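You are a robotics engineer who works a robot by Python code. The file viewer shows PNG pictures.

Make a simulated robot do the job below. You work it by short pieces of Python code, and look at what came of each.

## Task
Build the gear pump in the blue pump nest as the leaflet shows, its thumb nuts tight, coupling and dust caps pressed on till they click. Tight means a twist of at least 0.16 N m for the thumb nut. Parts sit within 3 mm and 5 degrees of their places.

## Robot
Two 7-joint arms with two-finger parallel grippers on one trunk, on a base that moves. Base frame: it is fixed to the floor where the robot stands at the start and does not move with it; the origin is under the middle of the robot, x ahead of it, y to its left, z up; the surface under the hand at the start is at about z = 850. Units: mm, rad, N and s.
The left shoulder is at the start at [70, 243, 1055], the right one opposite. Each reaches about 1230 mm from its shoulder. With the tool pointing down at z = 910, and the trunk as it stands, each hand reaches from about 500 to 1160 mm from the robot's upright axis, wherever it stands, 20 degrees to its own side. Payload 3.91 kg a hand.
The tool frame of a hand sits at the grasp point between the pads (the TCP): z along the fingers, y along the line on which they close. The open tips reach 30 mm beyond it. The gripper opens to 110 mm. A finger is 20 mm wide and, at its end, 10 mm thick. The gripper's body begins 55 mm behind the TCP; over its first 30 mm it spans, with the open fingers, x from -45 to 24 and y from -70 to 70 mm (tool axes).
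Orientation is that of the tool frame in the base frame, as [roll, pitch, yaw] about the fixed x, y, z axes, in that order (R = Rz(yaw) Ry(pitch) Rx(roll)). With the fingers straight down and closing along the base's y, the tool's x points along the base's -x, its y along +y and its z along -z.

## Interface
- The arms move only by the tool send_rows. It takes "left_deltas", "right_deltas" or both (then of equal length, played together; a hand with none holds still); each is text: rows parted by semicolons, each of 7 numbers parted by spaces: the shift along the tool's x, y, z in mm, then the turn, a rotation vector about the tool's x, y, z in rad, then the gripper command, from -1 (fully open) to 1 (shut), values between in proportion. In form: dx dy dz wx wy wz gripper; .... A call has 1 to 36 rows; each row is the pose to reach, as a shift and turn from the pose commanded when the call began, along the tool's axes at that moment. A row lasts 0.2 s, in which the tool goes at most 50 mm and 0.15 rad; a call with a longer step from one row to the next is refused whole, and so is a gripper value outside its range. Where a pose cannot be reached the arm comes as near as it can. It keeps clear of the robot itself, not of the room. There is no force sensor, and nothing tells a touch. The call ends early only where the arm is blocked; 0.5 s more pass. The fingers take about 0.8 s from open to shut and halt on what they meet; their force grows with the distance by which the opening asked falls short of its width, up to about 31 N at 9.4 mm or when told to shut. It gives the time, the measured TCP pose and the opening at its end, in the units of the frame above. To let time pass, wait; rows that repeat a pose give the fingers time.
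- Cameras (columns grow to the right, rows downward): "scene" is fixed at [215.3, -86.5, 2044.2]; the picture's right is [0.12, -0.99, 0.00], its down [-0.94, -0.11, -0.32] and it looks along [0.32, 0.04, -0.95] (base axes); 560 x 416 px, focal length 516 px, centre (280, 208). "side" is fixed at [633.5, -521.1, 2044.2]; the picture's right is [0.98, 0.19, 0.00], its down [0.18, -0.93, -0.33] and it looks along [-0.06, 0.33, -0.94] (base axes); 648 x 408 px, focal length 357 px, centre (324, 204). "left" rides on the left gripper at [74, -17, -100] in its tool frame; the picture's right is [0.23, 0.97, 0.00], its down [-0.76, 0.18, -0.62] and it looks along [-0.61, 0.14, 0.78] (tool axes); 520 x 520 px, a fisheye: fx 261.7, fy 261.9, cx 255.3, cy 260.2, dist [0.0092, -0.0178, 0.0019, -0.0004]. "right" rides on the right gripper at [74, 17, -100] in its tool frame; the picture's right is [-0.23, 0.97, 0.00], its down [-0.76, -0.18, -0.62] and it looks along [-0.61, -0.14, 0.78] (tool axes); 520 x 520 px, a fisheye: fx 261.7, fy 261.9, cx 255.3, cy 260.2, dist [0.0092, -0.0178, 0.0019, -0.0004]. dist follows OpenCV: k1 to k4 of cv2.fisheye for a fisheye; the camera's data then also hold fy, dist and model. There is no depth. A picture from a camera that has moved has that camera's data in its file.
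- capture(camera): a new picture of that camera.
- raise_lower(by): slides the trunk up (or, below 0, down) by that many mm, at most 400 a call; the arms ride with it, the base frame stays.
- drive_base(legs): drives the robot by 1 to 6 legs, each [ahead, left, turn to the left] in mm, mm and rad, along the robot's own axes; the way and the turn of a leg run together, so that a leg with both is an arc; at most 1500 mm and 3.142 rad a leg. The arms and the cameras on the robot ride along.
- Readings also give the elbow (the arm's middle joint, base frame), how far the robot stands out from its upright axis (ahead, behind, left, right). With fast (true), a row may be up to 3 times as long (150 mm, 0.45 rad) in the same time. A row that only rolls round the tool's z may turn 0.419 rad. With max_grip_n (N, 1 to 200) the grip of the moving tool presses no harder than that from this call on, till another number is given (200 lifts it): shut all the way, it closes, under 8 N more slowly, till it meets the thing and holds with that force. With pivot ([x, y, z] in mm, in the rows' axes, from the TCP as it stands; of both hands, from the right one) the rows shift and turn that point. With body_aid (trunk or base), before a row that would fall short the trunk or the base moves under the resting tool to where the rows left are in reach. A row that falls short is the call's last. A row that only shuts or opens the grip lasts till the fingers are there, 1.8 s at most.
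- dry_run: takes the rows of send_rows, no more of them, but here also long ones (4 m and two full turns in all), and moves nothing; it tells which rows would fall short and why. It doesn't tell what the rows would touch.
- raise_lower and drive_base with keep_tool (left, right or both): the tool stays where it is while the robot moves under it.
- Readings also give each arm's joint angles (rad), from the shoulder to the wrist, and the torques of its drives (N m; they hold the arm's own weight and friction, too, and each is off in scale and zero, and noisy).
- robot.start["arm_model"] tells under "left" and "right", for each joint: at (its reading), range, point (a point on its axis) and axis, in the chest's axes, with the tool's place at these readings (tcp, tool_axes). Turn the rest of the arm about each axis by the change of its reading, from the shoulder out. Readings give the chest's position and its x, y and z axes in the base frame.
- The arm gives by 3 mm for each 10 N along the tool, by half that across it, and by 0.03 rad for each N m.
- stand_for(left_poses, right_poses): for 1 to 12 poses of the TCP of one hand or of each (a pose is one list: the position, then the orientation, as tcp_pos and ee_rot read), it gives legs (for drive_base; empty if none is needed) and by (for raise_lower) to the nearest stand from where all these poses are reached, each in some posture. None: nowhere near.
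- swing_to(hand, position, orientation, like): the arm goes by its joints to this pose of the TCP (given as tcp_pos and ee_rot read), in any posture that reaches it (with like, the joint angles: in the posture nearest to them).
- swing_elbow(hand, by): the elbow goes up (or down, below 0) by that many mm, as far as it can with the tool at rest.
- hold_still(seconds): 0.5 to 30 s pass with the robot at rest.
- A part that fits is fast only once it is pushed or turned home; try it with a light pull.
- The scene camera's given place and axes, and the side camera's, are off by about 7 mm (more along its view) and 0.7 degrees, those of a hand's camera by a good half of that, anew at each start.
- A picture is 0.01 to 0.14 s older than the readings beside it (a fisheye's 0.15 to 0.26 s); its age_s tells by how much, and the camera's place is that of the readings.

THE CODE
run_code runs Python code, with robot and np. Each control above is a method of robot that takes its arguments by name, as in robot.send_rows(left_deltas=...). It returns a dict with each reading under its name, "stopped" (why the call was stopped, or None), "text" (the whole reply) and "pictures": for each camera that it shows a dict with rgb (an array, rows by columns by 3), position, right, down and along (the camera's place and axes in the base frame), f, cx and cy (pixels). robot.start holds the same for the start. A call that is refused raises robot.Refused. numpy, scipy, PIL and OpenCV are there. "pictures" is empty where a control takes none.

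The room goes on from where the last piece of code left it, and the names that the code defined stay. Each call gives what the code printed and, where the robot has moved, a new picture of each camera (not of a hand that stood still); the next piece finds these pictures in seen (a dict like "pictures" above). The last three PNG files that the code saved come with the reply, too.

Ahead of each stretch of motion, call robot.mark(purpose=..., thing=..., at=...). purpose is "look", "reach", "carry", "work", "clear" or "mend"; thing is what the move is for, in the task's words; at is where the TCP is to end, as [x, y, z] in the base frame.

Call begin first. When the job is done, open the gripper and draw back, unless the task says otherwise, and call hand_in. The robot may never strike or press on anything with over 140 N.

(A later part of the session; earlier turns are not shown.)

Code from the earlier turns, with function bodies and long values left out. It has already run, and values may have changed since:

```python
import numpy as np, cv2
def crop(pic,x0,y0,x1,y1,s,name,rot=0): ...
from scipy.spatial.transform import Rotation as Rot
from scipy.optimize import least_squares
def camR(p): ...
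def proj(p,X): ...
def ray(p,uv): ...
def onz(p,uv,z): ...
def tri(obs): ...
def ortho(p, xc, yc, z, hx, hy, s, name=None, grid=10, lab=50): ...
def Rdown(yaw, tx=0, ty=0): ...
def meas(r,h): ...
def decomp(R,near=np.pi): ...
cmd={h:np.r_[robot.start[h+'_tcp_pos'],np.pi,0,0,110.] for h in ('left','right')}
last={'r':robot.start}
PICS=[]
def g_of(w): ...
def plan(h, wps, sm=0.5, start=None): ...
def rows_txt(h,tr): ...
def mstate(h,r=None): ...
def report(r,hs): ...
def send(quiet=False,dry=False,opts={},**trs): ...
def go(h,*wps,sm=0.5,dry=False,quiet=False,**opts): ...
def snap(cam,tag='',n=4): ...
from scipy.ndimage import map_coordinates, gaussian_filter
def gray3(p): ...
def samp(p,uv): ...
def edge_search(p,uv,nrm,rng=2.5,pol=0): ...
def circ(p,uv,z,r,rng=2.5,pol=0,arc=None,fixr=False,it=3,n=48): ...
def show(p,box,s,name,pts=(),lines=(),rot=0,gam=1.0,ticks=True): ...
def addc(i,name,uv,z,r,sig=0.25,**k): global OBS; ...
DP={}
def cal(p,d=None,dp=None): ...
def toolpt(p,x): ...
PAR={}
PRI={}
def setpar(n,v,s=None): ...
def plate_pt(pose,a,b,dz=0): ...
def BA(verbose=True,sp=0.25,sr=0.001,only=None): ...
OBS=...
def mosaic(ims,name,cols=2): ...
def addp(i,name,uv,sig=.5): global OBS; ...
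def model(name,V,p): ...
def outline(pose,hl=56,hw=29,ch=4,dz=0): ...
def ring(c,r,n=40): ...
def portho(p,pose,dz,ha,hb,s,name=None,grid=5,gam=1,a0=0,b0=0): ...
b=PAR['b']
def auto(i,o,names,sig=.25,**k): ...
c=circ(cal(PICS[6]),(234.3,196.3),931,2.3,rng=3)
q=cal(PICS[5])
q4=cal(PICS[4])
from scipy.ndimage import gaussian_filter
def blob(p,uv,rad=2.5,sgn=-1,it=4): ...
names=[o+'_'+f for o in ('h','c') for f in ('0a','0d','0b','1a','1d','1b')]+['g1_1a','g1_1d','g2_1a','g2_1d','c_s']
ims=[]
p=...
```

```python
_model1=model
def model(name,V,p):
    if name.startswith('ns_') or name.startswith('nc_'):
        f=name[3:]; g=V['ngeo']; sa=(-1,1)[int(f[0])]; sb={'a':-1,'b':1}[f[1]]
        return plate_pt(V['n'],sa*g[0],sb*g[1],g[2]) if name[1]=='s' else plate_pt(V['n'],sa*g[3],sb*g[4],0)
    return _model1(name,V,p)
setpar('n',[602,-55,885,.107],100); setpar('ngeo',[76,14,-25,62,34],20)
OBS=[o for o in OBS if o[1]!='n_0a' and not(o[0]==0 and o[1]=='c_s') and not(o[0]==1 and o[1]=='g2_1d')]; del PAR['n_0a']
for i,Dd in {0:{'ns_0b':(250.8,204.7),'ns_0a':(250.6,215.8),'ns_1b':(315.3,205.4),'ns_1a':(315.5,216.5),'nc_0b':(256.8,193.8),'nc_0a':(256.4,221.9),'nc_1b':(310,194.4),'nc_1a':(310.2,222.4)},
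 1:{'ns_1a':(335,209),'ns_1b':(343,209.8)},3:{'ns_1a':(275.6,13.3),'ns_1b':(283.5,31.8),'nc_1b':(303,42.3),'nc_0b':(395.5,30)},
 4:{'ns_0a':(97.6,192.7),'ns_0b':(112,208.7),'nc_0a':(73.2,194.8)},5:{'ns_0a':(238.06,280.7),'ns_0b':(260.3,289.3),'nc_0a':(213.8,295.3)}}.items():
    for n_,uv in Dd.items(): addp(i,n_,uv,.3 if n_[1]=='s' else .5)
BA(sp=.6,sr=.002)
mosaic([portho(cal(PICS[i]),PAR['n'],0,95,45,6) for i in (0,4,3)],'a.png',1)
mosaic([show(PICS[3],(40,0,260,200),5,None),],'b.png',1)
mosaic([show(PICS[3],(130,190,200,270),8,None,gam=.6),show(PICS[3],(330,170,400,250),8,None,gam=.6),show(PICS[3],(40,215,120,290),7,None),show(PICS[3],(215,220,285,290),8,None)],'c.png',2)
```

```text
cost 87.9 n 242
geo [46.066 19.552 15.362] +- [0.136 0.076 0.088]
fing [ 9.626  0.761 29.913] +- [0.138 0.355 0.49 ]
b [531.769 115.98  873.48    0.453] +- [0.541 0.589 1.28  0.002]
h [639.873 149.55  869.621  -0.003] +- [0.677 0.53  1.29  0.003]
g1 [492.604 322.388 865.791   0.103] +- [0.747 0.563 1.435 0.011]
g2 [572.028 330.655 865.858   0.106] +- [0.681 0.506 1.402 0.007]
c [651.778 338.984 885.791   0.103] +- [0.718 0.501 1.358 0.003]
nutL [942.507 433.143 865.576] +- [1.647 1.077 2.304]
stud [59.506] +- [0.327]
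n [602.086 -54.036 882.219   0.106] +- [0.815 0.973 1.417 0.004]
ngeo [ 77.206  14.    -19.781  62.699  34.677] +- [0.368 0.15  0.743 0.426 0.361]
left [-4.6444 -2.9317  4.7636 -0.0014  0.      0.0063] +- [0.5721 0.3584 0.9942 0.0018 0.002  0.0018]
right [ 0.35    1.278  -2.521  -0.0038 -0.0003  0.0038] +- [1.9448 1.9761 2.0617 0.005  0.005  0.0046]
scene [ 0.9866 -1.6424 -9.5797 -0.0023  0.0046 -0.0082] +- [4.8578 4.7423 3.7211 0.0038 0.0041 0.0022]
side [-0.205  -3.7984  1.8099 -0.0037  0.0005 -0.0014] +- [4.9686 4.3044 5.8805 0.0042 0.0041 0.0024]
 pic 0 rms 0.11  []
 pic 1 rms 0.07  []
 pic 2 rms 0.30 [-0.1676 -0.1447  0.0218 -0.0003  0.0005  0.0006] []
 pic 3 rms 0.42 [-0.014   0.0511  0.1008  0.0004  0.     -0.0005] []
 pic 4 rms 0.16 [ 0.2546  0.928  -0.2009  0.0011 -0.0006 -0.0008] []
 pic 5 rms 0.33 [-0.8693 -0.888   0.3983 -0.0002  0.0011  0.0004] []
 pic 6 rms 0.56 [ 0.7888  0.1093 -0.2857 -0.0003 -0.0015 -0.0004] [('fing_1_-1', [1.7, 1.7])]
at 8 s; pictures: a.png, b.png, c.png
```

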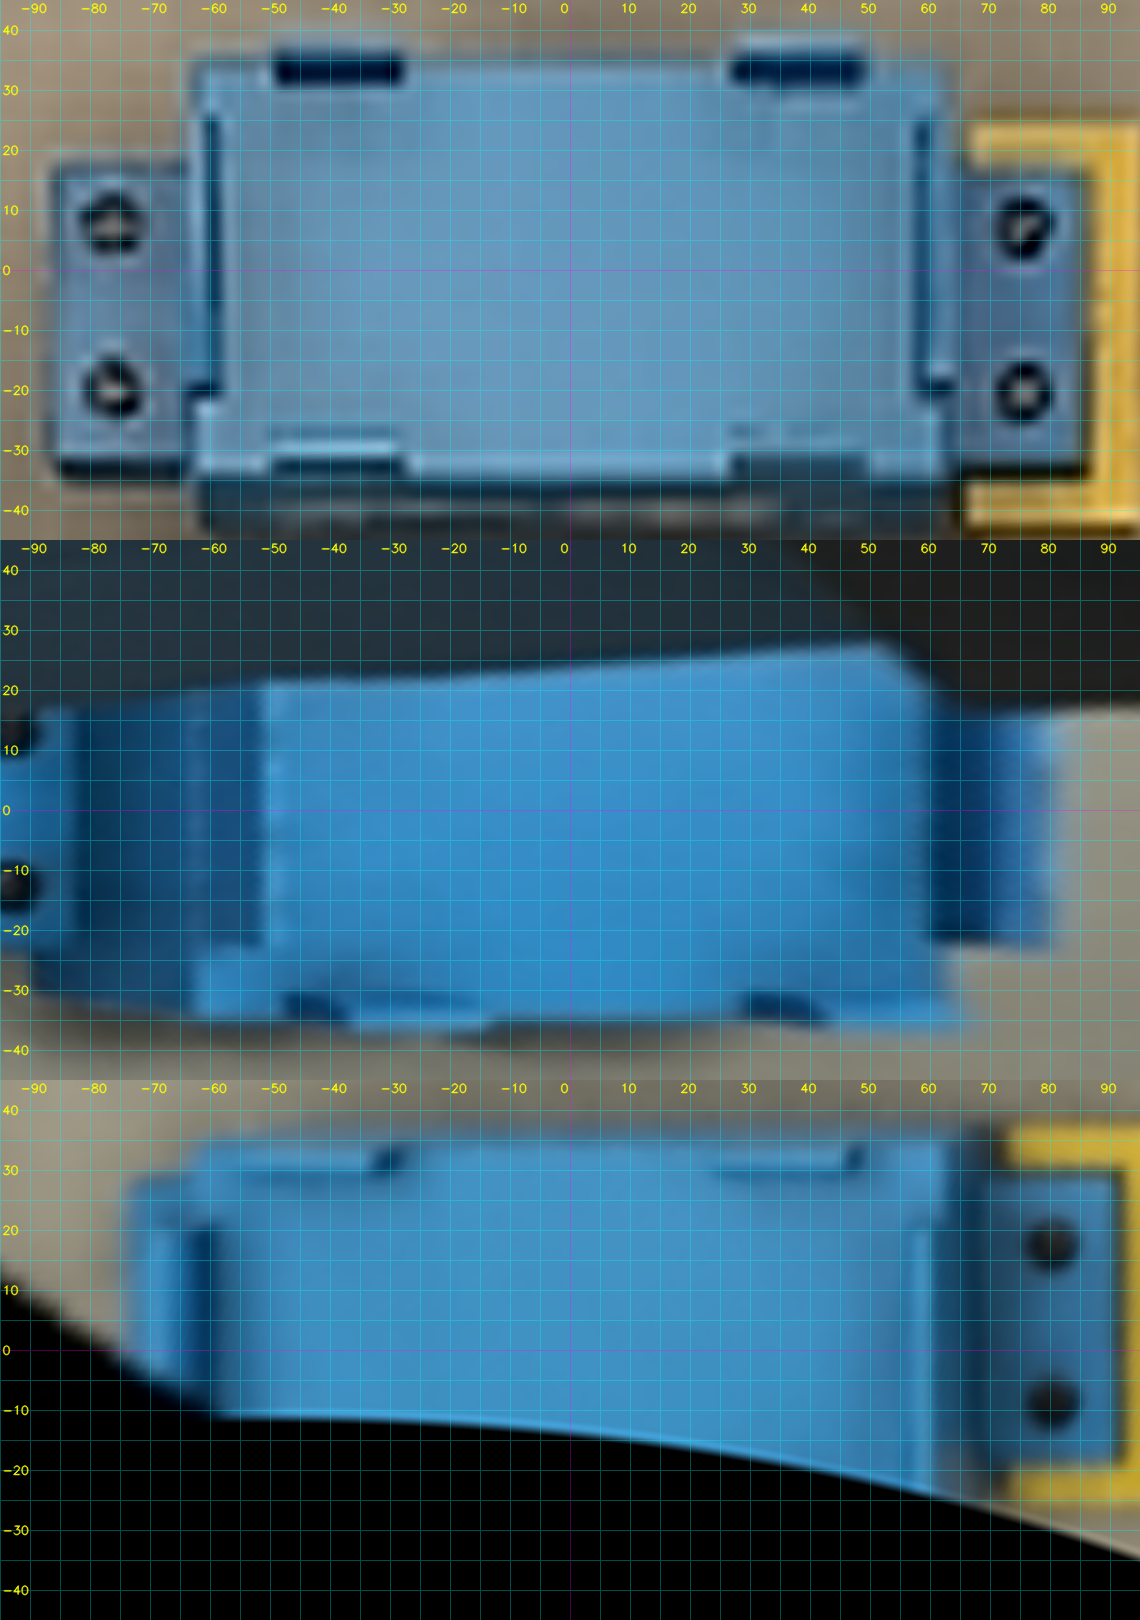

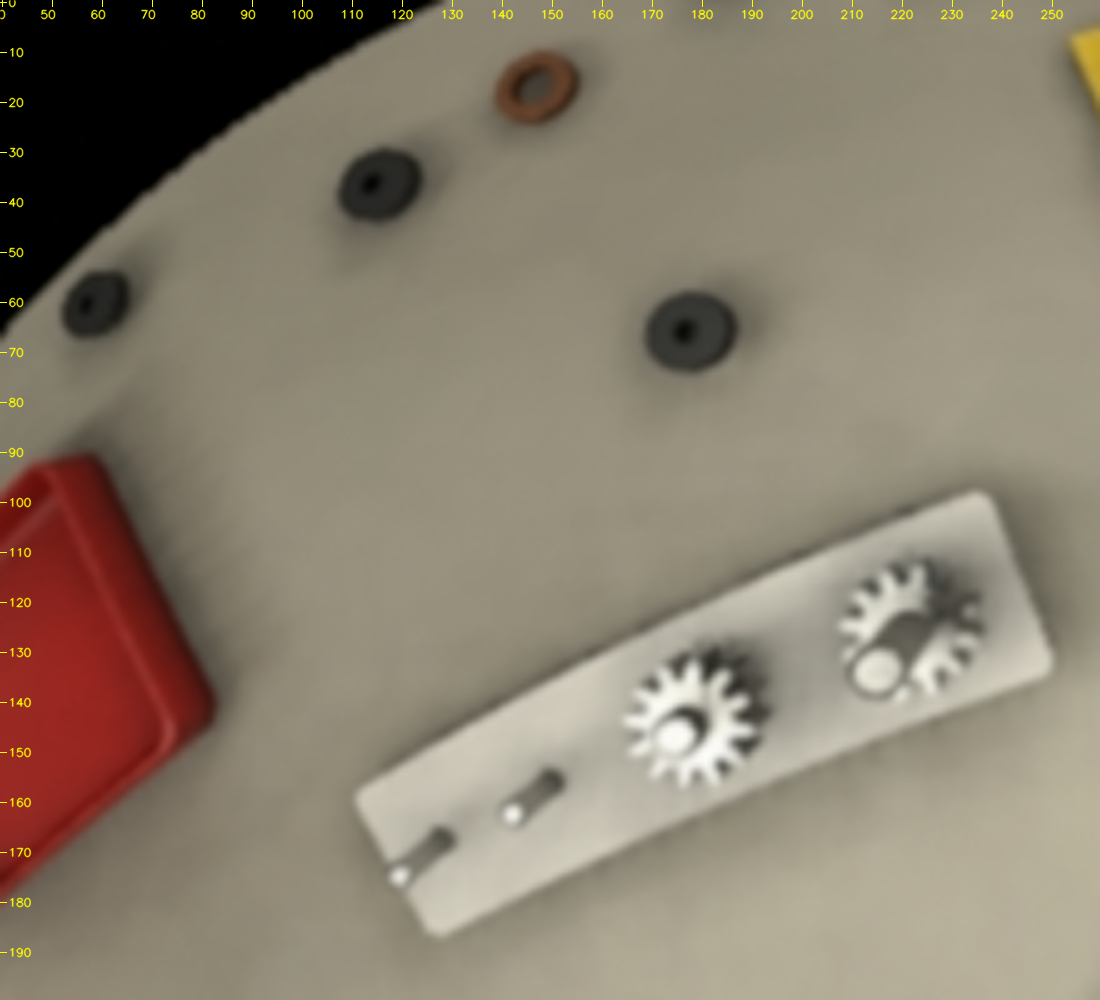

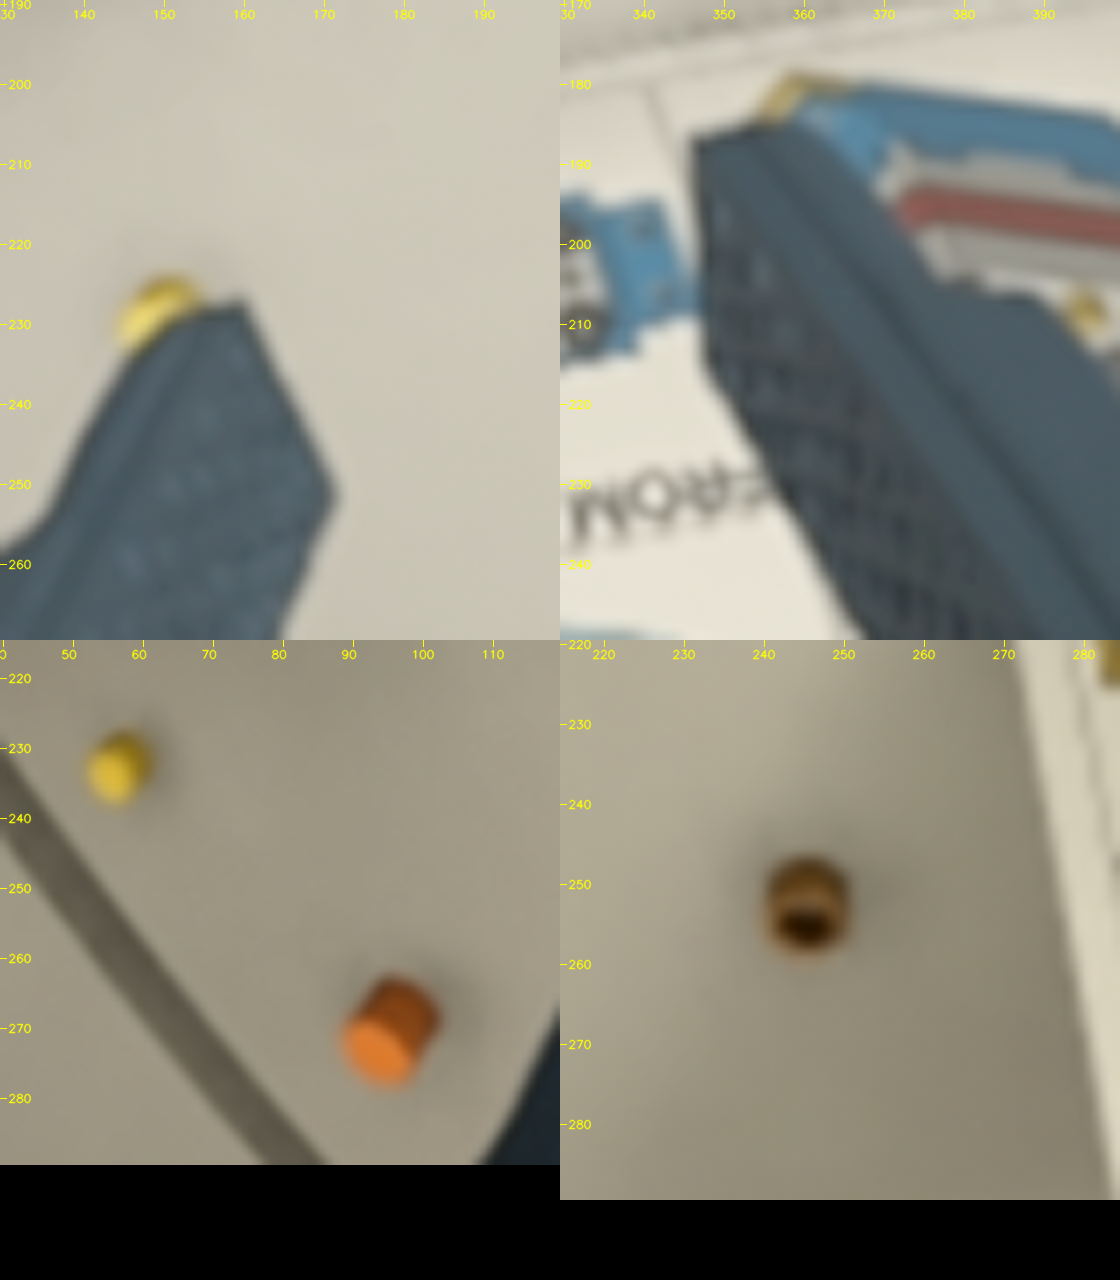

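```python
for i in (2,4,5,6,3):
    p=PICS[i]; Rt=Rdown(*p['state'][3:6]); print(i,np.round(Rt.T@(p['position']-p['state'][:3]),2),np.round(Rot.from_matrix(Rt.T@camR(p)).as_rotvec(),4))
r=robot.capture(camera='left'); print(r['text'],r['taken'],r['pictures']['left']['position'],PICS[6]['position'])
print(last['r']['text'])
```

```text
2 [ 73.19 -16.9  -98.64] [-0.5674 -0.4507  1.2856]
4 [  73.84  -18.73 -100.24] [-0.5665 -0.4488  1.2855]
5 [ 72.9  -17.15 -99.31] [-0.5673 -0.4497  1.2891]
6 [ 74.34 -18.4  -99.37] [-0.5692 -0.4491  1.2861]
3 [  74.69   17.58 -102.11] [-0.476  -0.603   1.7247]
taken  [483.2 175.  988.2] [483.2 175.  988.2]
time: 7.8
left_tcp_pos: [531.6, 115.7, 888.8]
left_ee_rot: [-3.136, 0.001, 2.02]
left_grip_width: 80.6
left_joint angles: [1.571, 0.824, -1.506, 2.354, 1.609, -1.613, 0.412]
left_joint torques: [25.12, -2.31, 17.94, 0.69, 0.05, -0.08, 0.09]
left_elbow: [464.8, 615.3, 1061.0]
right_tcp_pos: [760.9, -199.6, 1106.3]
right_ee_rot: [-3.141, -0.002, -3.141]
right_grip_width: 110.0
right_joint angles: [1.599, 0.719, -1.133, 1.754, -1.466, 2.012, -2.08]
right_joint torques: [41.78, -0.12, 16.65, -2.91, -0.31, 0.02, 0.43]
right_elbow: [498.0, -572.2, 1084.3]
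left joints allow a turn about the tool's z of: [3.316, -2.618]
trunk travel left (down, up): [-500.0, 440.0]
robot x, y, heading: [1.0, 0.3, 0.0]
stands out: [824.0, 270.0, 695.0, 669.0]
chest position: [10.1, -0.4, 1055.8]
chest axes: [[1.0, 0.0, -0.0095], [0.0, 1.0, 0.0], [0.0095, 0.0, 1.0]]
at 8 s; pictures: none, as the robot has not moved
```

```python
MOUNT={}
Rl=Rot.from_matrix([Rdown(*PICS[i]['state'][3:6]).T@camR(PICS[i]) for i in (2,4,5,6)]).mean().as_matrix()
MOUNT['left']=(np.array([73.8,-17.3,-99.7]),Rl)
Mr=np.diag([1,-1,1])@Rl@np.diag([-1,1,1]); MOUNT['right']=(np.array([73.8,17.3,-99.7]),Mr)
print(np.round(Rl.T,4),Rot.from_matrix(Mr).as_rotvec())
def fuse(p,wc=0.5,wr=0.5):
    if 'raw' not in p: p['raw']=(np.array(p['position'],float),camR(p),p['state'].copy())
    pos,Rc,st=p['raw']; m,Rm=MOUNT[p['cam']]
    R1=Rdown(*st[3:6]); R2=Rc@Rm.T
    R=Rot.from_rotvec(wr*Rot.from_matrix(R2@R1.T).as_rotvec()).as_matrix()@R1
    t=(1-wc)*st[:3]+wc*(pos-R@m)
    p['state']=np.r_[t,decomp(R,st[3]),st[6]]; p['position']=t+R@m; p['right'],p['down'],p['along']=(R@Rm).T
for wc in (0,.25,.5,1):
    for p in PICS:
        if p['cam'] in cmd: fuse(p,wc,wc)
    print('--- wc',wc); BA(['b','n','geo','fing'],sp=.4,sr=.001)
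```

```text
[[ 0.2282  0.9736 -0.0003]
 [-0.7616  0.1783 -0.6231]
 [-0.6066  0.1424  0.7821]] [-0.47770516 -0.60313719  1.72442691]
--- wc 0
cost 74.9 n 242
geo [46.026 19.526 15.348] +- [0.115 0.069 0.084]
fing [ 9.566  0.731 29.884] +- [0.13  0.327 0.49 ]
b [532.616 115.983 872.747   0.454] +- [0.457 0.503 1.174 0.002]
n [603.177 -53.832 881.461   0.107] +- [0.726 0.862 1.329 0.004]
left [-5.2378 -3.026   5.8583 -0.0014 -0.0004  0.0051] +- [0.5316 0.2966 0.9409 0.0014 0.0018 0.0015]
right [ 0.461   1.5957 -3.4607 -0.0047  0.0002  0.0036] +- [1.8849 1.9012 2.0281 0.0049 0.005  0.0045]
scene [  1.558   -1.3354 -11.4045  -0.0029   0.0038  -0.0066] +- [4.8402 4.7135 3.4377 0.0038 0.0041 0.002 ]
side [ 0.1549 -2.9195  0.1774 -0.0039 -0.0007  0.0002] +- [4.9607 4.1989 5.7122 0.0042 0.0041 0.0022]
 pic 0 rms 0.11  []
 pic 1 rms 0.07  []
 pic 2 rms 0.16 [ 0.1475 -0.0861 -0.088  -0.0001 -0.0003  0.0002] []
 pic 3 rms 0.41 [-0.0082  0.0284  0.0615  0.0001  0.     -0.0001] []
 pic 4 rms 0.19 [-0.5859  0.5541  0.2189  0.0004  0.0007  0.0006] []
 pic 5 rms 0.21 [ 0.082  -1.1399  0.0648 -0.0003  0.0002 -0.0012] []
 pic 6 rms 0.20 [ 0.3571  0.6629 -0.2351  0.0001 -0.0009  0.0001] []
--- wc 0.25
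cost 70.6 n 242
geo [46.055 19.54  15.358] +- [0.115 0.069 0.084]
fing [ 9.561  0.709 29.878] +- [0.13  0.327 0.49 ]
b [532.519 115.791 872.534   0.454] +- [0.457 0.503 1.174 0.002]
n [603.075 -54.106 881.275   0.107] +- [0.726 0.862 1.329 0.004]
left [-5.3045 -3.0072  5.8923 -0.0014 -0.0001  0.0052] +- [0.5313 0.2965 0.9411 0.0014 0.0018 0.0015]
right [ 0.3088  1.352  -3.0818 -0.0042 -0.0002  0.0036] +- [1.8859 1.902  2.0271 0.0049 0.005  0.0045]
scene [  1.3824  -1.5524 -10.8895  -0.0029   0.004   -0.0068] +- [4.8407 4.7141 3.4371 0.0038 0.0041 0.002 ]
side [ 0.1626 -3.3653  0.8018 -0.0041 -0.0005 -0.    ] +- [4.9622 4.2005 5.712  0.0042 0.0041 0.0022]
 pic 0 rms 0.11  []
 pic 1 rms 0.07  []
 pic 2 rms 0.16 [ 0.0743 -0.123  -0.0638 -0.0002 -0.0002  0.0003] []
 pic 3 rms 0.41 [-0.0055  0.0241  0.0548  0.0001  0.     -0.0001] []
 pic 4 rms 0.19 [-0.4027  0.6567  0.1229  0.0006  0.0005  0.0003] []
 pic 5 rms 0.21 [-0.1605 -1.0764  0.1406 -0.0003  0.0004 -0.0008] []
 pic 6 rms 0.20 [ 0.4876  0.541  -0.2344  0.     -0.0008 -0.    ] []
--- wc 0.5
cost 69.3 n 242
geo [46.083 19.553 15.368] +- [0.115 0.069 0.084]
fing [ 9.556  0.687 29.873] +- [0.13  0.327 0.49 ]
b [532.421 115.605 872.327   0.454] +- [0.457 0.503 1.174 0.002]
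n [602.972 -54.371 881.095   0.107] +- [0.726 0.861 1.329 0.004]
left [-5.3675 -2.9912  5.9246 -0.0014  0.0002  0.0052] +- [0.531  0.2964 0.9413 0.0014 0.0018 0.0015]
right [ 0.1478  1.1257 -2.7066 -0.0038 -0.0005  0.0036] +- [1.8869 1.9028 2.0263 0.0049 0.005  0.0045]
scene [  1.2072  -1.7597 -10.4003  -0.0029   0.0041  -0.0071] +- [4.8413 4.7146 3.4369 0.0038 0.0041 0.002 ]
side [ 0.1644 -3.7881  1.4034 -0.0042 -0.0003 -0.0003] +- [4.9637 4.2021 5.7121 0.0042 0.0041 0.0022]
 pic 0 rms 0.11  []
 pic 1 rms 0.07  []
 pic 2 rms 0.16 [-0.0044 -0.1579 -0.0375 -0.0002 -0.      0.0003] []
 pic 3 rms 0.41 [-0.0026  0.0201  0.0481  0.0001  0.     -0.0001] []
 pic 4 rms 0.18 [-0.2118  0.7507  0.0338  0.0007  0.0002 -0.    ] []
 pic 5 rms 0.20 [-0.3871 -1.0054  0.2155 -0.0004  0.0005 -0.0003] []
 pic 6 rms 0.21 [ 0.5999  0.4179 -0.2421 -0.     -0.0007 -0.0001] []
--- wc 1
cost 75.0 n 242
geo [46.134 19.579 15.386] +- [0.115 0.069 0.084]
fing [ 9.548  0.649 29.862] +- [0.13  0.327 0.49 ]
b [532.227 115.252 871.939   0.454] +- [0.457 0.502 1.174 0.002]
n [602.763 -54.87  880.753   0.106] +- [0.726 0.861 1.328 0.004]
left [-5.4817 -2.9683  5.9842 -0.0014  0.0006  0.0054] +- [0.5306 0.2966 0.9416 0.0014 0.0018 0.0015]
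right [-0.1997  0.7282 -1.9669 -0.0029 -0.0012  0.0036] +- [1.8887 1.9044 2.0251 0.0049 0.005  0.0045]
scene [ 0.8621 -2.1428 -9.5105 -0.0028  0.0043 -0.0076] +- [4.8425 4.7155 3.4378 0.0038 0.0041 0.002 ]
side [ 0.1524 -4.5601  2.5247 -0.0044 -0.     -0.0007] +- [4.9664 4.2055 5.7128 0.0042 0.0041 0.0022]
 pic 0 rms 0.11  []
 pic 1 rms 0.07  []
 pic 2 rms 0.17 [-0.1771 -0.2214  0.0213 -0.0003  0.0003  0.0003] []
 pic 3 rms 0.41 [ 0.0036  0.013   0.0349  0.0001 -0.     -0.0001] []
 pic 4 rms 0.18 [ 0.1917  0.9118 -0.1235  0.001  -0.0003 -0.0007] []
 pic 5 rms 0.20 [-0.7926 -0.8407  0.3629 -0.0005  0.0007  0.0005] []
 pic 6 rms 0.22 [ 0.7701  0.1676 -0.2818 -0.0002 -0.0006 -0.0004] []
at 8 s; pictures: none, as the robot has not moved
```

```python
for p in PICS:
    if p['cam'] in cmd: fuse(p)
BA(False,sp=.5,sr=.001)
_snap=snap
def snap(cam,tag='',n=4):
    p=_snap(cam,tag,n)
    if cam in cmd: fuse(p)
    return p
def grip(h,w,n=1,**opts):
    q=cmd[h].copy(); q[6]=w
    return send(opts=opts,**{h:np.array([q]*n)})
grip('left',0)
n=PAR['n']
robot.mark(purpose='carry',thing='base plate',at=[n[0],n[1],921])
go('left',dict(z=950,v=120),dict(p=[n[0]+1,n[1],952],yaw=np.pi/2+n[3],v=180),dict(z=938,v=60))
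p=snap('left','base over nest'); q=cal(p)
show(p,(100,20,420,340),4,'a.png',pts=[proj(q,model(k,PAR,p)) for k in ('ns_0a','ns_0b','nc_0a','nc_0b','nc_1a','nc_1b')])
```

```text
left t=8.9 meas [531.6 115.6 888.6] [ 2.02   -0.0038  0.0055] w 57.7 | m-c [-2.14 -0.19  1.6 ] [-0.0045 -0.0038  0.0055]
   q [1.569, 0.824, -1.506, 2.353, 1.611, -1.614, 0.412] tau [24.27, -3.05, 17.86, 0.63, -0.1, 0.07, 0.29]
left t=12.2 meas [604.  -55.4 937.4] [ 1.68    0.0064 -0.0029] w 57.7 | m-c [-0.06 -1.02 -0.6 ] [ 0.0023  0.0064 -0.0029]
   q [1.628, 0.447, -1.471, 2.051, 1.662, -1.662, 0.147] tau [31.19, -3.11, 23.04, -1.44, -0.06, -0.04, 0.26]
pic 7 left base over nest
at 12 s; pictures: scene, left, side, a.png
```

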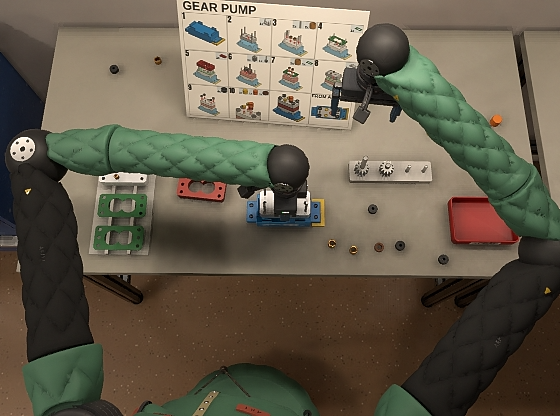

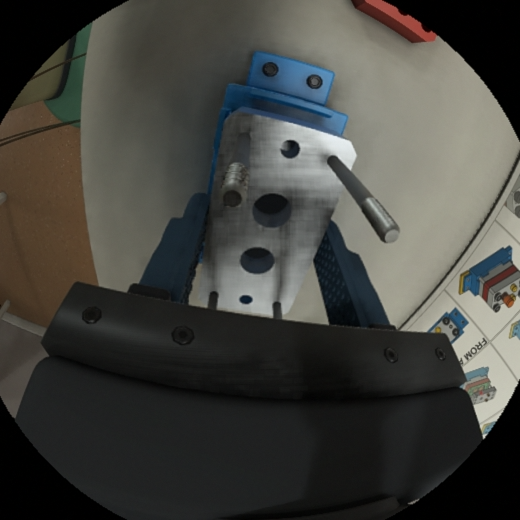

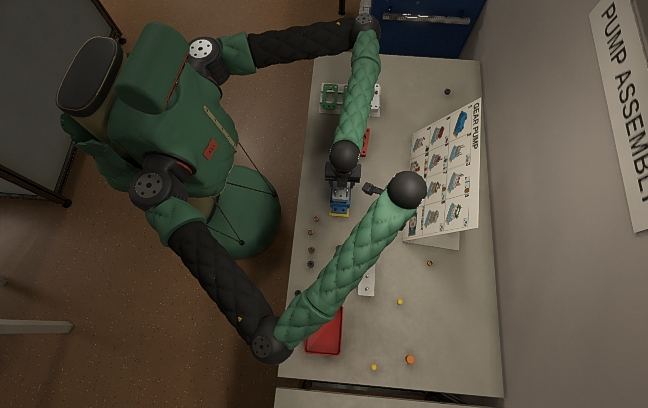

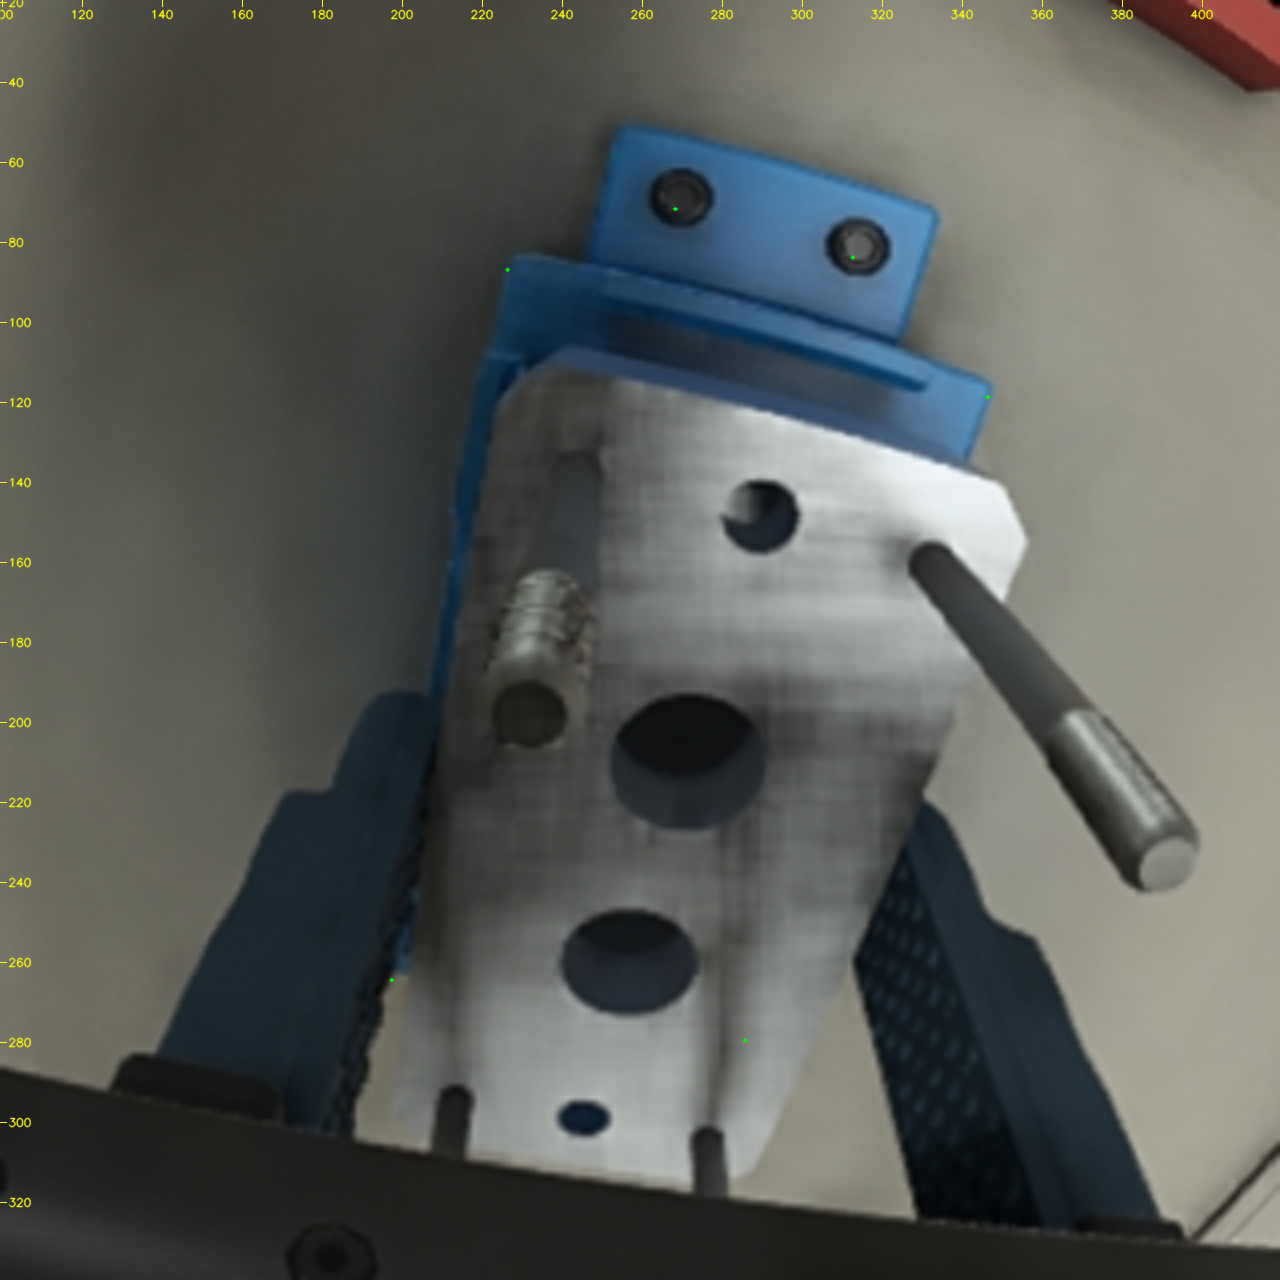

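```python
def plate_pt(pose,a,b,dz=0):
    c,s=np.cos(pose[3]),np.sin(pose[3])
    v=np.array([a*s+b*c,-a*c+b*s,dz])
    if len(pose)>4: v=v+np.cross([pose[4],pose[5],0],v)
    return np.asarray(pose[:3])+v
def rel(X,pose):
    d=np.asarray(X[:3])-pose[:3]; c,s=np.cos(pose[3]),np.sin(pose[3]); return np.array([d[0]*s-d[1]*c,d[0]*c+d[1]*s,d[2]])
addc(7,'ns_0a',(269.8,68.8),861,5.3,pol=1); addc(7,'ns_0b',(314,81),861,5.3,pol=1)
addp(7,'nc_0a',(227.7,82.7)); addp(7,'nc_0b',(348,115.3)); addp(7,'nc_1a',(198.3,262.8),1.)
st=PICS[7]['state']; setpar('bh',[st[0],st[1],st[2]-16.5,st[3]-np.pi/2,0,0],[10,10,10,.1,.03,.03])
auto(7,'bh',['d0','b0','b1','d1'],rng=4)
c=circ(cal(PICS[7]),(391.3,235.3),st[2]+43,2.1,rng=2); addp(7,'bh_t0b',c['uv'],.4)
c=circ(cal(PICS[7]),(232,198),st[2]+43,2.1,rng=2); addp(7,'bh_t0a',c['uv'],.4)
BA(['bh','n','ngeo','geo','b','stud'],sp=.5)
print('plate rel nest',rel(PAR['bh'],PAR['n']),PAR['bh'][3]-PAR['n'][3], PAR['bh'][:3]-PAR['n'][:3])
q=cal(PICS[7]); mosaic([portho(q,PAR['n'],0,40,42,9,a0=-55),portho(q,PAR['n'],10,40,42,9,a0=-55)],'a.png',2)
```

```text
7 ns_0a [269.82  68.94] [581.1   23.02 861.  ] r 4.89 rms 0.06
7 ns_0b [314.14  81.25] [608.99  25.96 861.  ] r 4.98 rms 0.05
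7 bh_d0 [289.72 148.71] [598.73 -10.97 921.22] r 4.14 rms 0.04
7 bh_b0 [271.53 210.76] [602.13 -41.91 921.22] r 9.25 rms 0.05
7 bh_b1 [256.73 260.7 ] [605.45 -72.67 921.22] r 9.19 rms 0.04
7 bh_d1 [245.47 299.2 ] [ 608.87 -103.42  921.22] r 3.99 rms 0.05
cost 72.4 n 264
geo [45.951 19.507 15.314] +- [0.106 0.066 0.07 ]
b [532.58  116.029 872.563   0.455] +- [0.396 0.458 1.133 0.002]
stud [59.594] +- [0.275]
n [602.945 -53.064 881.662   0.107] +- [0.534 0.683 1.178 0.003]
ngeo [ 77.035  13.949 -19.7    62.844  34.574] +- [0.304 0.097 0.563 0.302 0.214]
bh [603.281 -57.176 922.853   0.111   0.008  -0.007] +- [0.5   0.656 1.107 0.002 0.002 0.003]
left [-5.5891 -3.105   5.9934 -0.0019  0.0011  0.0042] +- [0.4986 0.3026 0.901  0.0015 0.0017 0.0014]
right [ 0.3142  1.9752 -2.6057 -0.0056 -0.0004  0.0039] +- [1.8387 1.8461 1.9263 0.0048 0.0049 0.0043]
scene [  1.6228  -0.9525 -13.971   -0.0027   0.0034  -0.0065] +- [4.8237 4.6666 3.2116 0.0037 0.0041 0.0019]
side [ 0.0414 -1.7168 -1.9362 -0.0038 -0.0005  0.0002] +- [4.9401 4.1316 5.5818 0.0042 0.0041 0.0021]
 pic 0 rms 0.11  []
 pic 1 rms 0.08  []
 pic 2 rms 0.16 [-0.2083 -0.1805  0.012  -0.0002  0.0002  0.0003] []
 pic 3 rms 0.42 [-0.0087  0.0549  0.0723  0.0001  0.     -0.0001] []
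 pic 4 rms 0.19 [-0.2868  0.9338 -0.1102  0.0006  0.0002 -0.0002] []
 pic 5 rms 0.21 [-0.1955 -0.8028  0.1325 -0.0002  0.0004 -0.0002] []
 pic 6 rms 0.21 [ 0.8203  0.8029 -0.1364 -0.0001 -0.0007 -0.0001] []
 pic 7 rms 0.15 [-0.1324 -0.785   0.0747 -0.0002  0.0001  0.0001] []
plate rel nest [ 4.12459143 -0.10454037 41.19025602] 0.004261087602382807 [ 0.33541476 -4.11225973 41.19025602]
at 12 s; pictures: a.png
```

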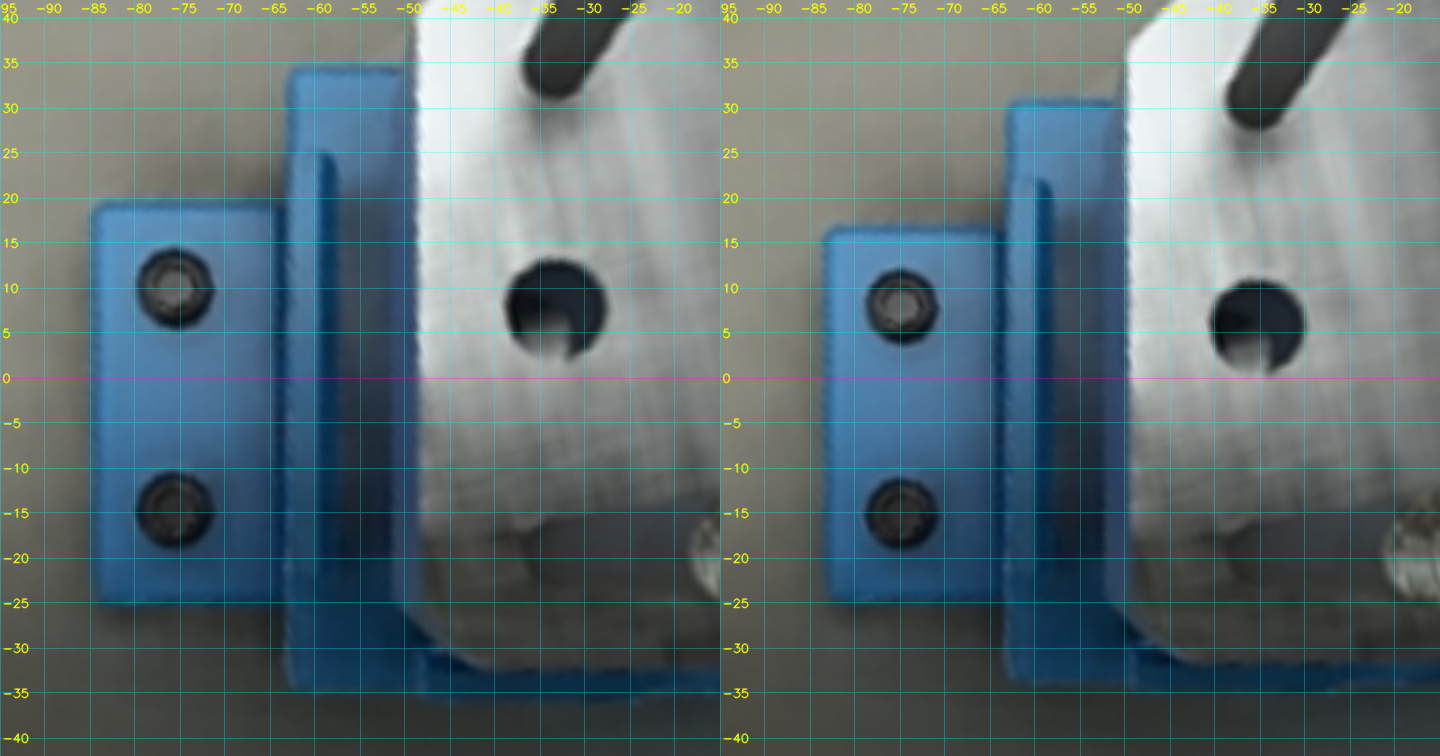

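```python
def local(pis,free,sp=.6,sr=.0012,verbose=True):
    obs=[o for o in OBS if o[0] in pis]; sl={}; x0=[]
    for n in free: sl[n]=slice(len(x0),len(x0)+len(PAR[n])); x0.extend(PAR[n])
    hp=[i for i in pis if PICS[i]['cam'] in cmd]
    for i in hp: sl[i]=slice(len(x0),len(x0)+6); x0.extend(DP.get(id(PICS[i]),np.zeros(6)))
    def res(x,det=False):
        V=dict(PAR); V.update({n:x[sl[n]] for n in free}); R=[]; Dt=[]
        for i in pis:
            oo=[o for o in obs if o[0]==i and not o[1].startswith('fing')]
            if not oo: continue
            q=cal(PICS[i],None,x[sl[i]] if i in hp else None)
            e=proj(q,np.array([model(o[1],V,PICS[i]) for o in oo]))-np.array([o[2] for o in oo]); Dt+=[(i,o[1],np.round(k,1).tolist()) for o,k in zip(oo,e)]
            r=(e/np.array([o[3] for o in oo])[:,None]).ravel(); R.append(np.sign(r)*np.sqrt(8*(np.sqrt(1+r*r/4)-1)))
        if det: return Dt
        for n in free:
            if n in PRI: R.append((V[n]-PRI[n][0])/PRI[n][1])
        for i in hp: R.append(x[sl[i]]/np.array([sp]*3+[sr]*3))
        return np.concatenate(R)
    s=least_squares(res,np.array(x0),x_scale='jac'); x=s.x; sd=np.sqrt(np.diag(np.linalg.pinv(s.jac.T@s.jac)))
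    for n in free: PAR[n]=x[sl[n]].copy()
    for i in hp: DP[id(PICS[i])]=x[sl[i]].copy()
    if verbose:
        for n in free: print(n,np.round(PAR[n],3),'+-',np.round(sd[sl[n]],3))
        print('dp',[(i,np.round(x[sl[i]],4).tolist()) for i in hp[-3:]]); print('res',[d for d in res(x,True) if d[0]==pis[-1] or max(map(abs,d[2]))>1])
def truetool(p):
    dp=DP.get(id(p),np.zeros(6)); return p['state'][:3]+dp[:3], Rot.from_rotvec(dp[3:]).as_matrix()@Rdown(*p['state'][3:6])
def carry(pose,p_from,p_to):
    # pose of a held plate, moved with the tool from one picture to another
    t0,R0=truetool(p_from); t1,R1=truetool(p_to); Q=R1@R0.T
    d=decomp(R1,p_to['state'][3])-decomp(R0,p_from['state'][3])
    tl=Rot.from_rotvec([0,0,d[0]]).apply([pose[4]-decomp(R0)[1],pose[5]-decomp(R0)[2],0])[:2]+decomp(R1)[1:]
    return np.r_[t1+Q@(pose[:3]-t0),pose[3]+d[0],tl]
go('left',dict(dx=-.3,dy=4.2,dz=-4,dyaw=-.004,dtx=-.007,dty=.005,v=20),sm=.3)
p=snap('left','base over nest 2'); i=len(PICS)-1
setpar('bh2',carry(PAR['bh'],PICS[7],p),[2,2,1,.005,.002,.002])
for k in ('ns_0a','ns_0b'): X=model(k,PAR,p); addc(i,k,X,X[2],5,pol=1,rng=4)
auto(i,'bh2',['d0','b0','b1','d1'],rng=3)
c=circ(cal(p),model('bh2_t0b',PAR,p),model('bh2_t0b',PAR,p)[2],2.1,rng=2.5); addp(i,'bh2_t0b',c['uv'],.4)
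local([i],['bh2'])
print('plate rel nest',rel(PAR['bh2'],PAR['n']),PAR['bh2'][3]-PAR['n'][3])
q=cal(p); portho(q,PAR['n'],10,40,42,9,'a.png',a0=-55);
```

```text
left t=13.0 meas [602.7 -50.5 934.2] [ 1.679  -0.0016  0.0055] w 57.7 | m-c [-1.06 -0.32  0.2 ] [0.0053 0.0054 0.0005]
   q [1.62, 0.459, -1.47, 2.056, 1.662, -1.655, 0.14] tau [31.16, -3.02, 22.88, -0.8, 0.0, -0.09, 0.18]
pic 8 left base over nest 2
8 ns_0a [269.72  73.99] [580.47  23.21 861.96] r 4.83 rms 0.04
8 ns_0b [314.98  86.54] [608.15  26.14 861.96] r 4.95 rms 0.05
8 bh2_d0 [289.69 148.71] [597.26  -6.49 918.96] r 4.07 rms 0.05
8 bh2_b0 [271.59 210.77] [600.68 -36.95 918.98] r 9.12 rms 0.05
8 bh2_b1 [256.73 260.72] [603.97 -67.37 919.01] r 9.07 rms 0.04
8 bh2_d1 [245.46 299.2 ] [607.38 -97.85 919.03] r 3.96 rms 0.05
bh2 [602.717 -53.246 919.045   0.11   -0.001   0.001] +- [0.173 0.178 0.498 0.002 0.001 0.002]
dp [(8, [0.3965, -1.0807, 0.0397, -0.0003, -0.0001, -0.0001])]
res [(8, 'ns_0a', [-0.1, 0.1]), (8, 'ns_0b', [0.1, 0.1]), (8, 'bh2_d0', [0.0, 0.0]), (8, 'bh2_b0', [-0.1, -0.0]), (8, 'bh2_b1', [0.1, 0.0]), (8, 'bh2_d1', [-0.0, -0.0]), (8, 'bh2_t0b', [0.0, 0.0])]
plate rel nest [ 0.15711932 -0.24679054 37.38227763] 0.0033128711386464643
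at 13 s; pictures: scene, left, side, a.png
```

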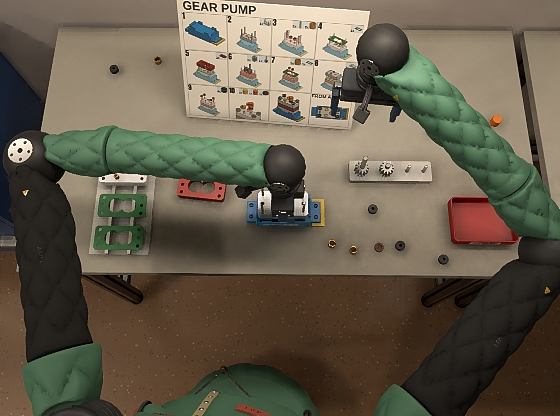

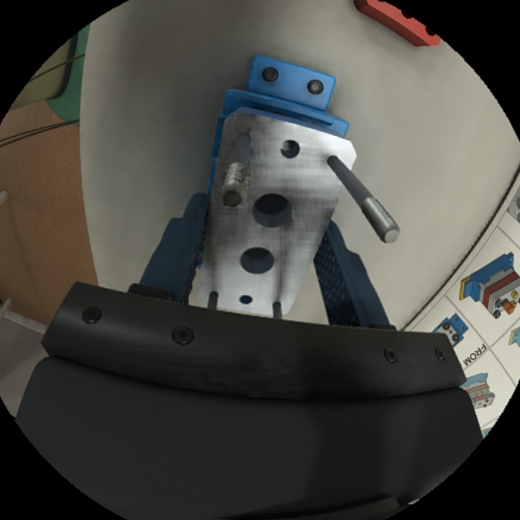

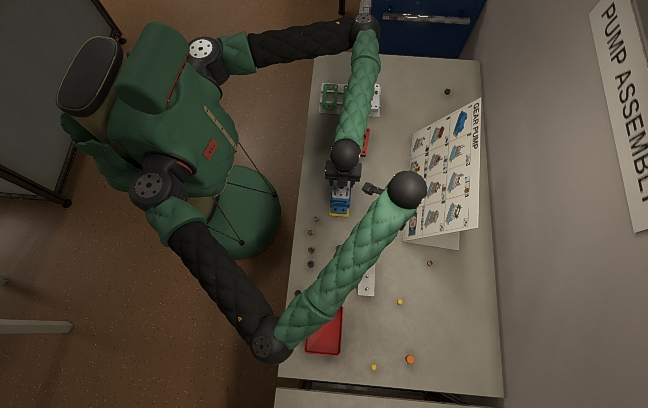

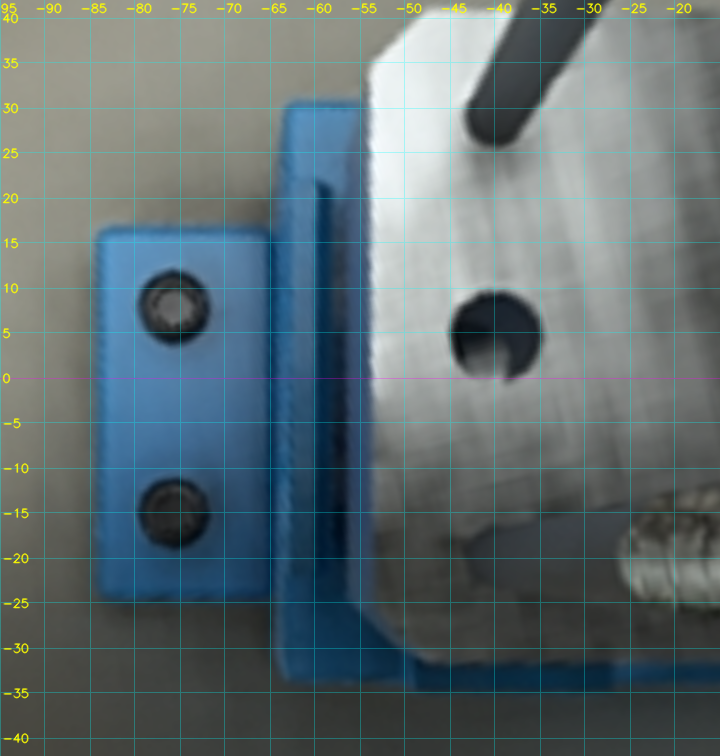

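```python
go('left',dict(dx=.2,dy=.2,dz=-14.8,dyaw=-.002,v=18),sm=.3)
p=snap('left','base seated'); i=len(PICS)-1
setpar('bh3',carry(PAR['bh2'],PICS[8],p),[2,2,1.5,.005,.004,.004])
for k in ('ns_0a','ns_0b'): X=model(k,PAR,p); addc(i,k,X,X[2],5,pol=1,rng=4)
auto(i,'bh3',['d0','b0','b1','d1'],rng=3)
c=circ(cal(p),model('bh3_t0b',PAR,p),model('bh3_t0b',PAR,p)[2],2.1,rng=2.5); addp(i,'bh3_t0b',c['uv'],.4)
local([i],['bh3'])
print('plate rel nest',rel(PAR['bh3'],PAR['n']),PAR['bh3'][3]-PAR['n'][3])
show(p,(100,20,420,340),4,'a.png');
```

```text
left t=14.5 meas [602.5 -52.2 923.9] [ 1.673  -0.0238 -0.003 ] w 58.2 | m-c [-1.46 -2.22  4.7 ] [ 0.0013 -0.0168 -0.008 ]
   q [1.6, 0.466, -1.473, 2.063, 1.637, -1.632, 0.131] tau [28.93, 0.26, 16.14, -1.01, 0.01, -1.82, 0.09]
pic 9 left base seated
9 ns_0a [269.26  73.68] [580.9   20.38 861.96] r 4.81 rms 0.05
9 ns_0b [317.42  86.82] [608.34  23.32 861.96] r 4.90 rms 0.06
9 bh3_d0 [290.39 152.08] [598.7   -9.23 908.26] r 4.18 rms 0.03
9 bh3_b0 [271.42 212.96] [601.47 -39.54 908.94] r 9.11 rms 0.06
9 bh3_b1 [256.44 260.47] [604.06 -68.72 909.62] r 8.83 rms 0.09
9 bh3_d1 [245.16 296.49] [606.62 -97.05 910.31] r 3.68 rms 0.06
bh3 [603.52  -53.854 907.383   0.094  -0.029   0.004] +- [0.185 0.231 0.576 0.002 0.002 0.004]
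dp [(9, [0.0066, 1.5353, 0.6444, 0.0012, -0.0009, 0.0006])]
res [(9, 'ns_0a', [-0.1, -0.1]), (9, 'ns_0b', [0.2, -0.0]), (9, 'bh3_d0', [-0.1, -0.6]), (9, 'bh3_b0', [0.4, -1.3]), (9, 'bh3_b1', [0.4, 0.1]), (9, 'bh3_d1', [-0.1, 2.0]), (9, 'bh3_t0b', [-3.9, 0.7])]
plate rel nest [ 0.84659478  0.48696539 25.72063406] -0.012791405984085624
at 14 s; pictures: scene, left, side, a.png
```

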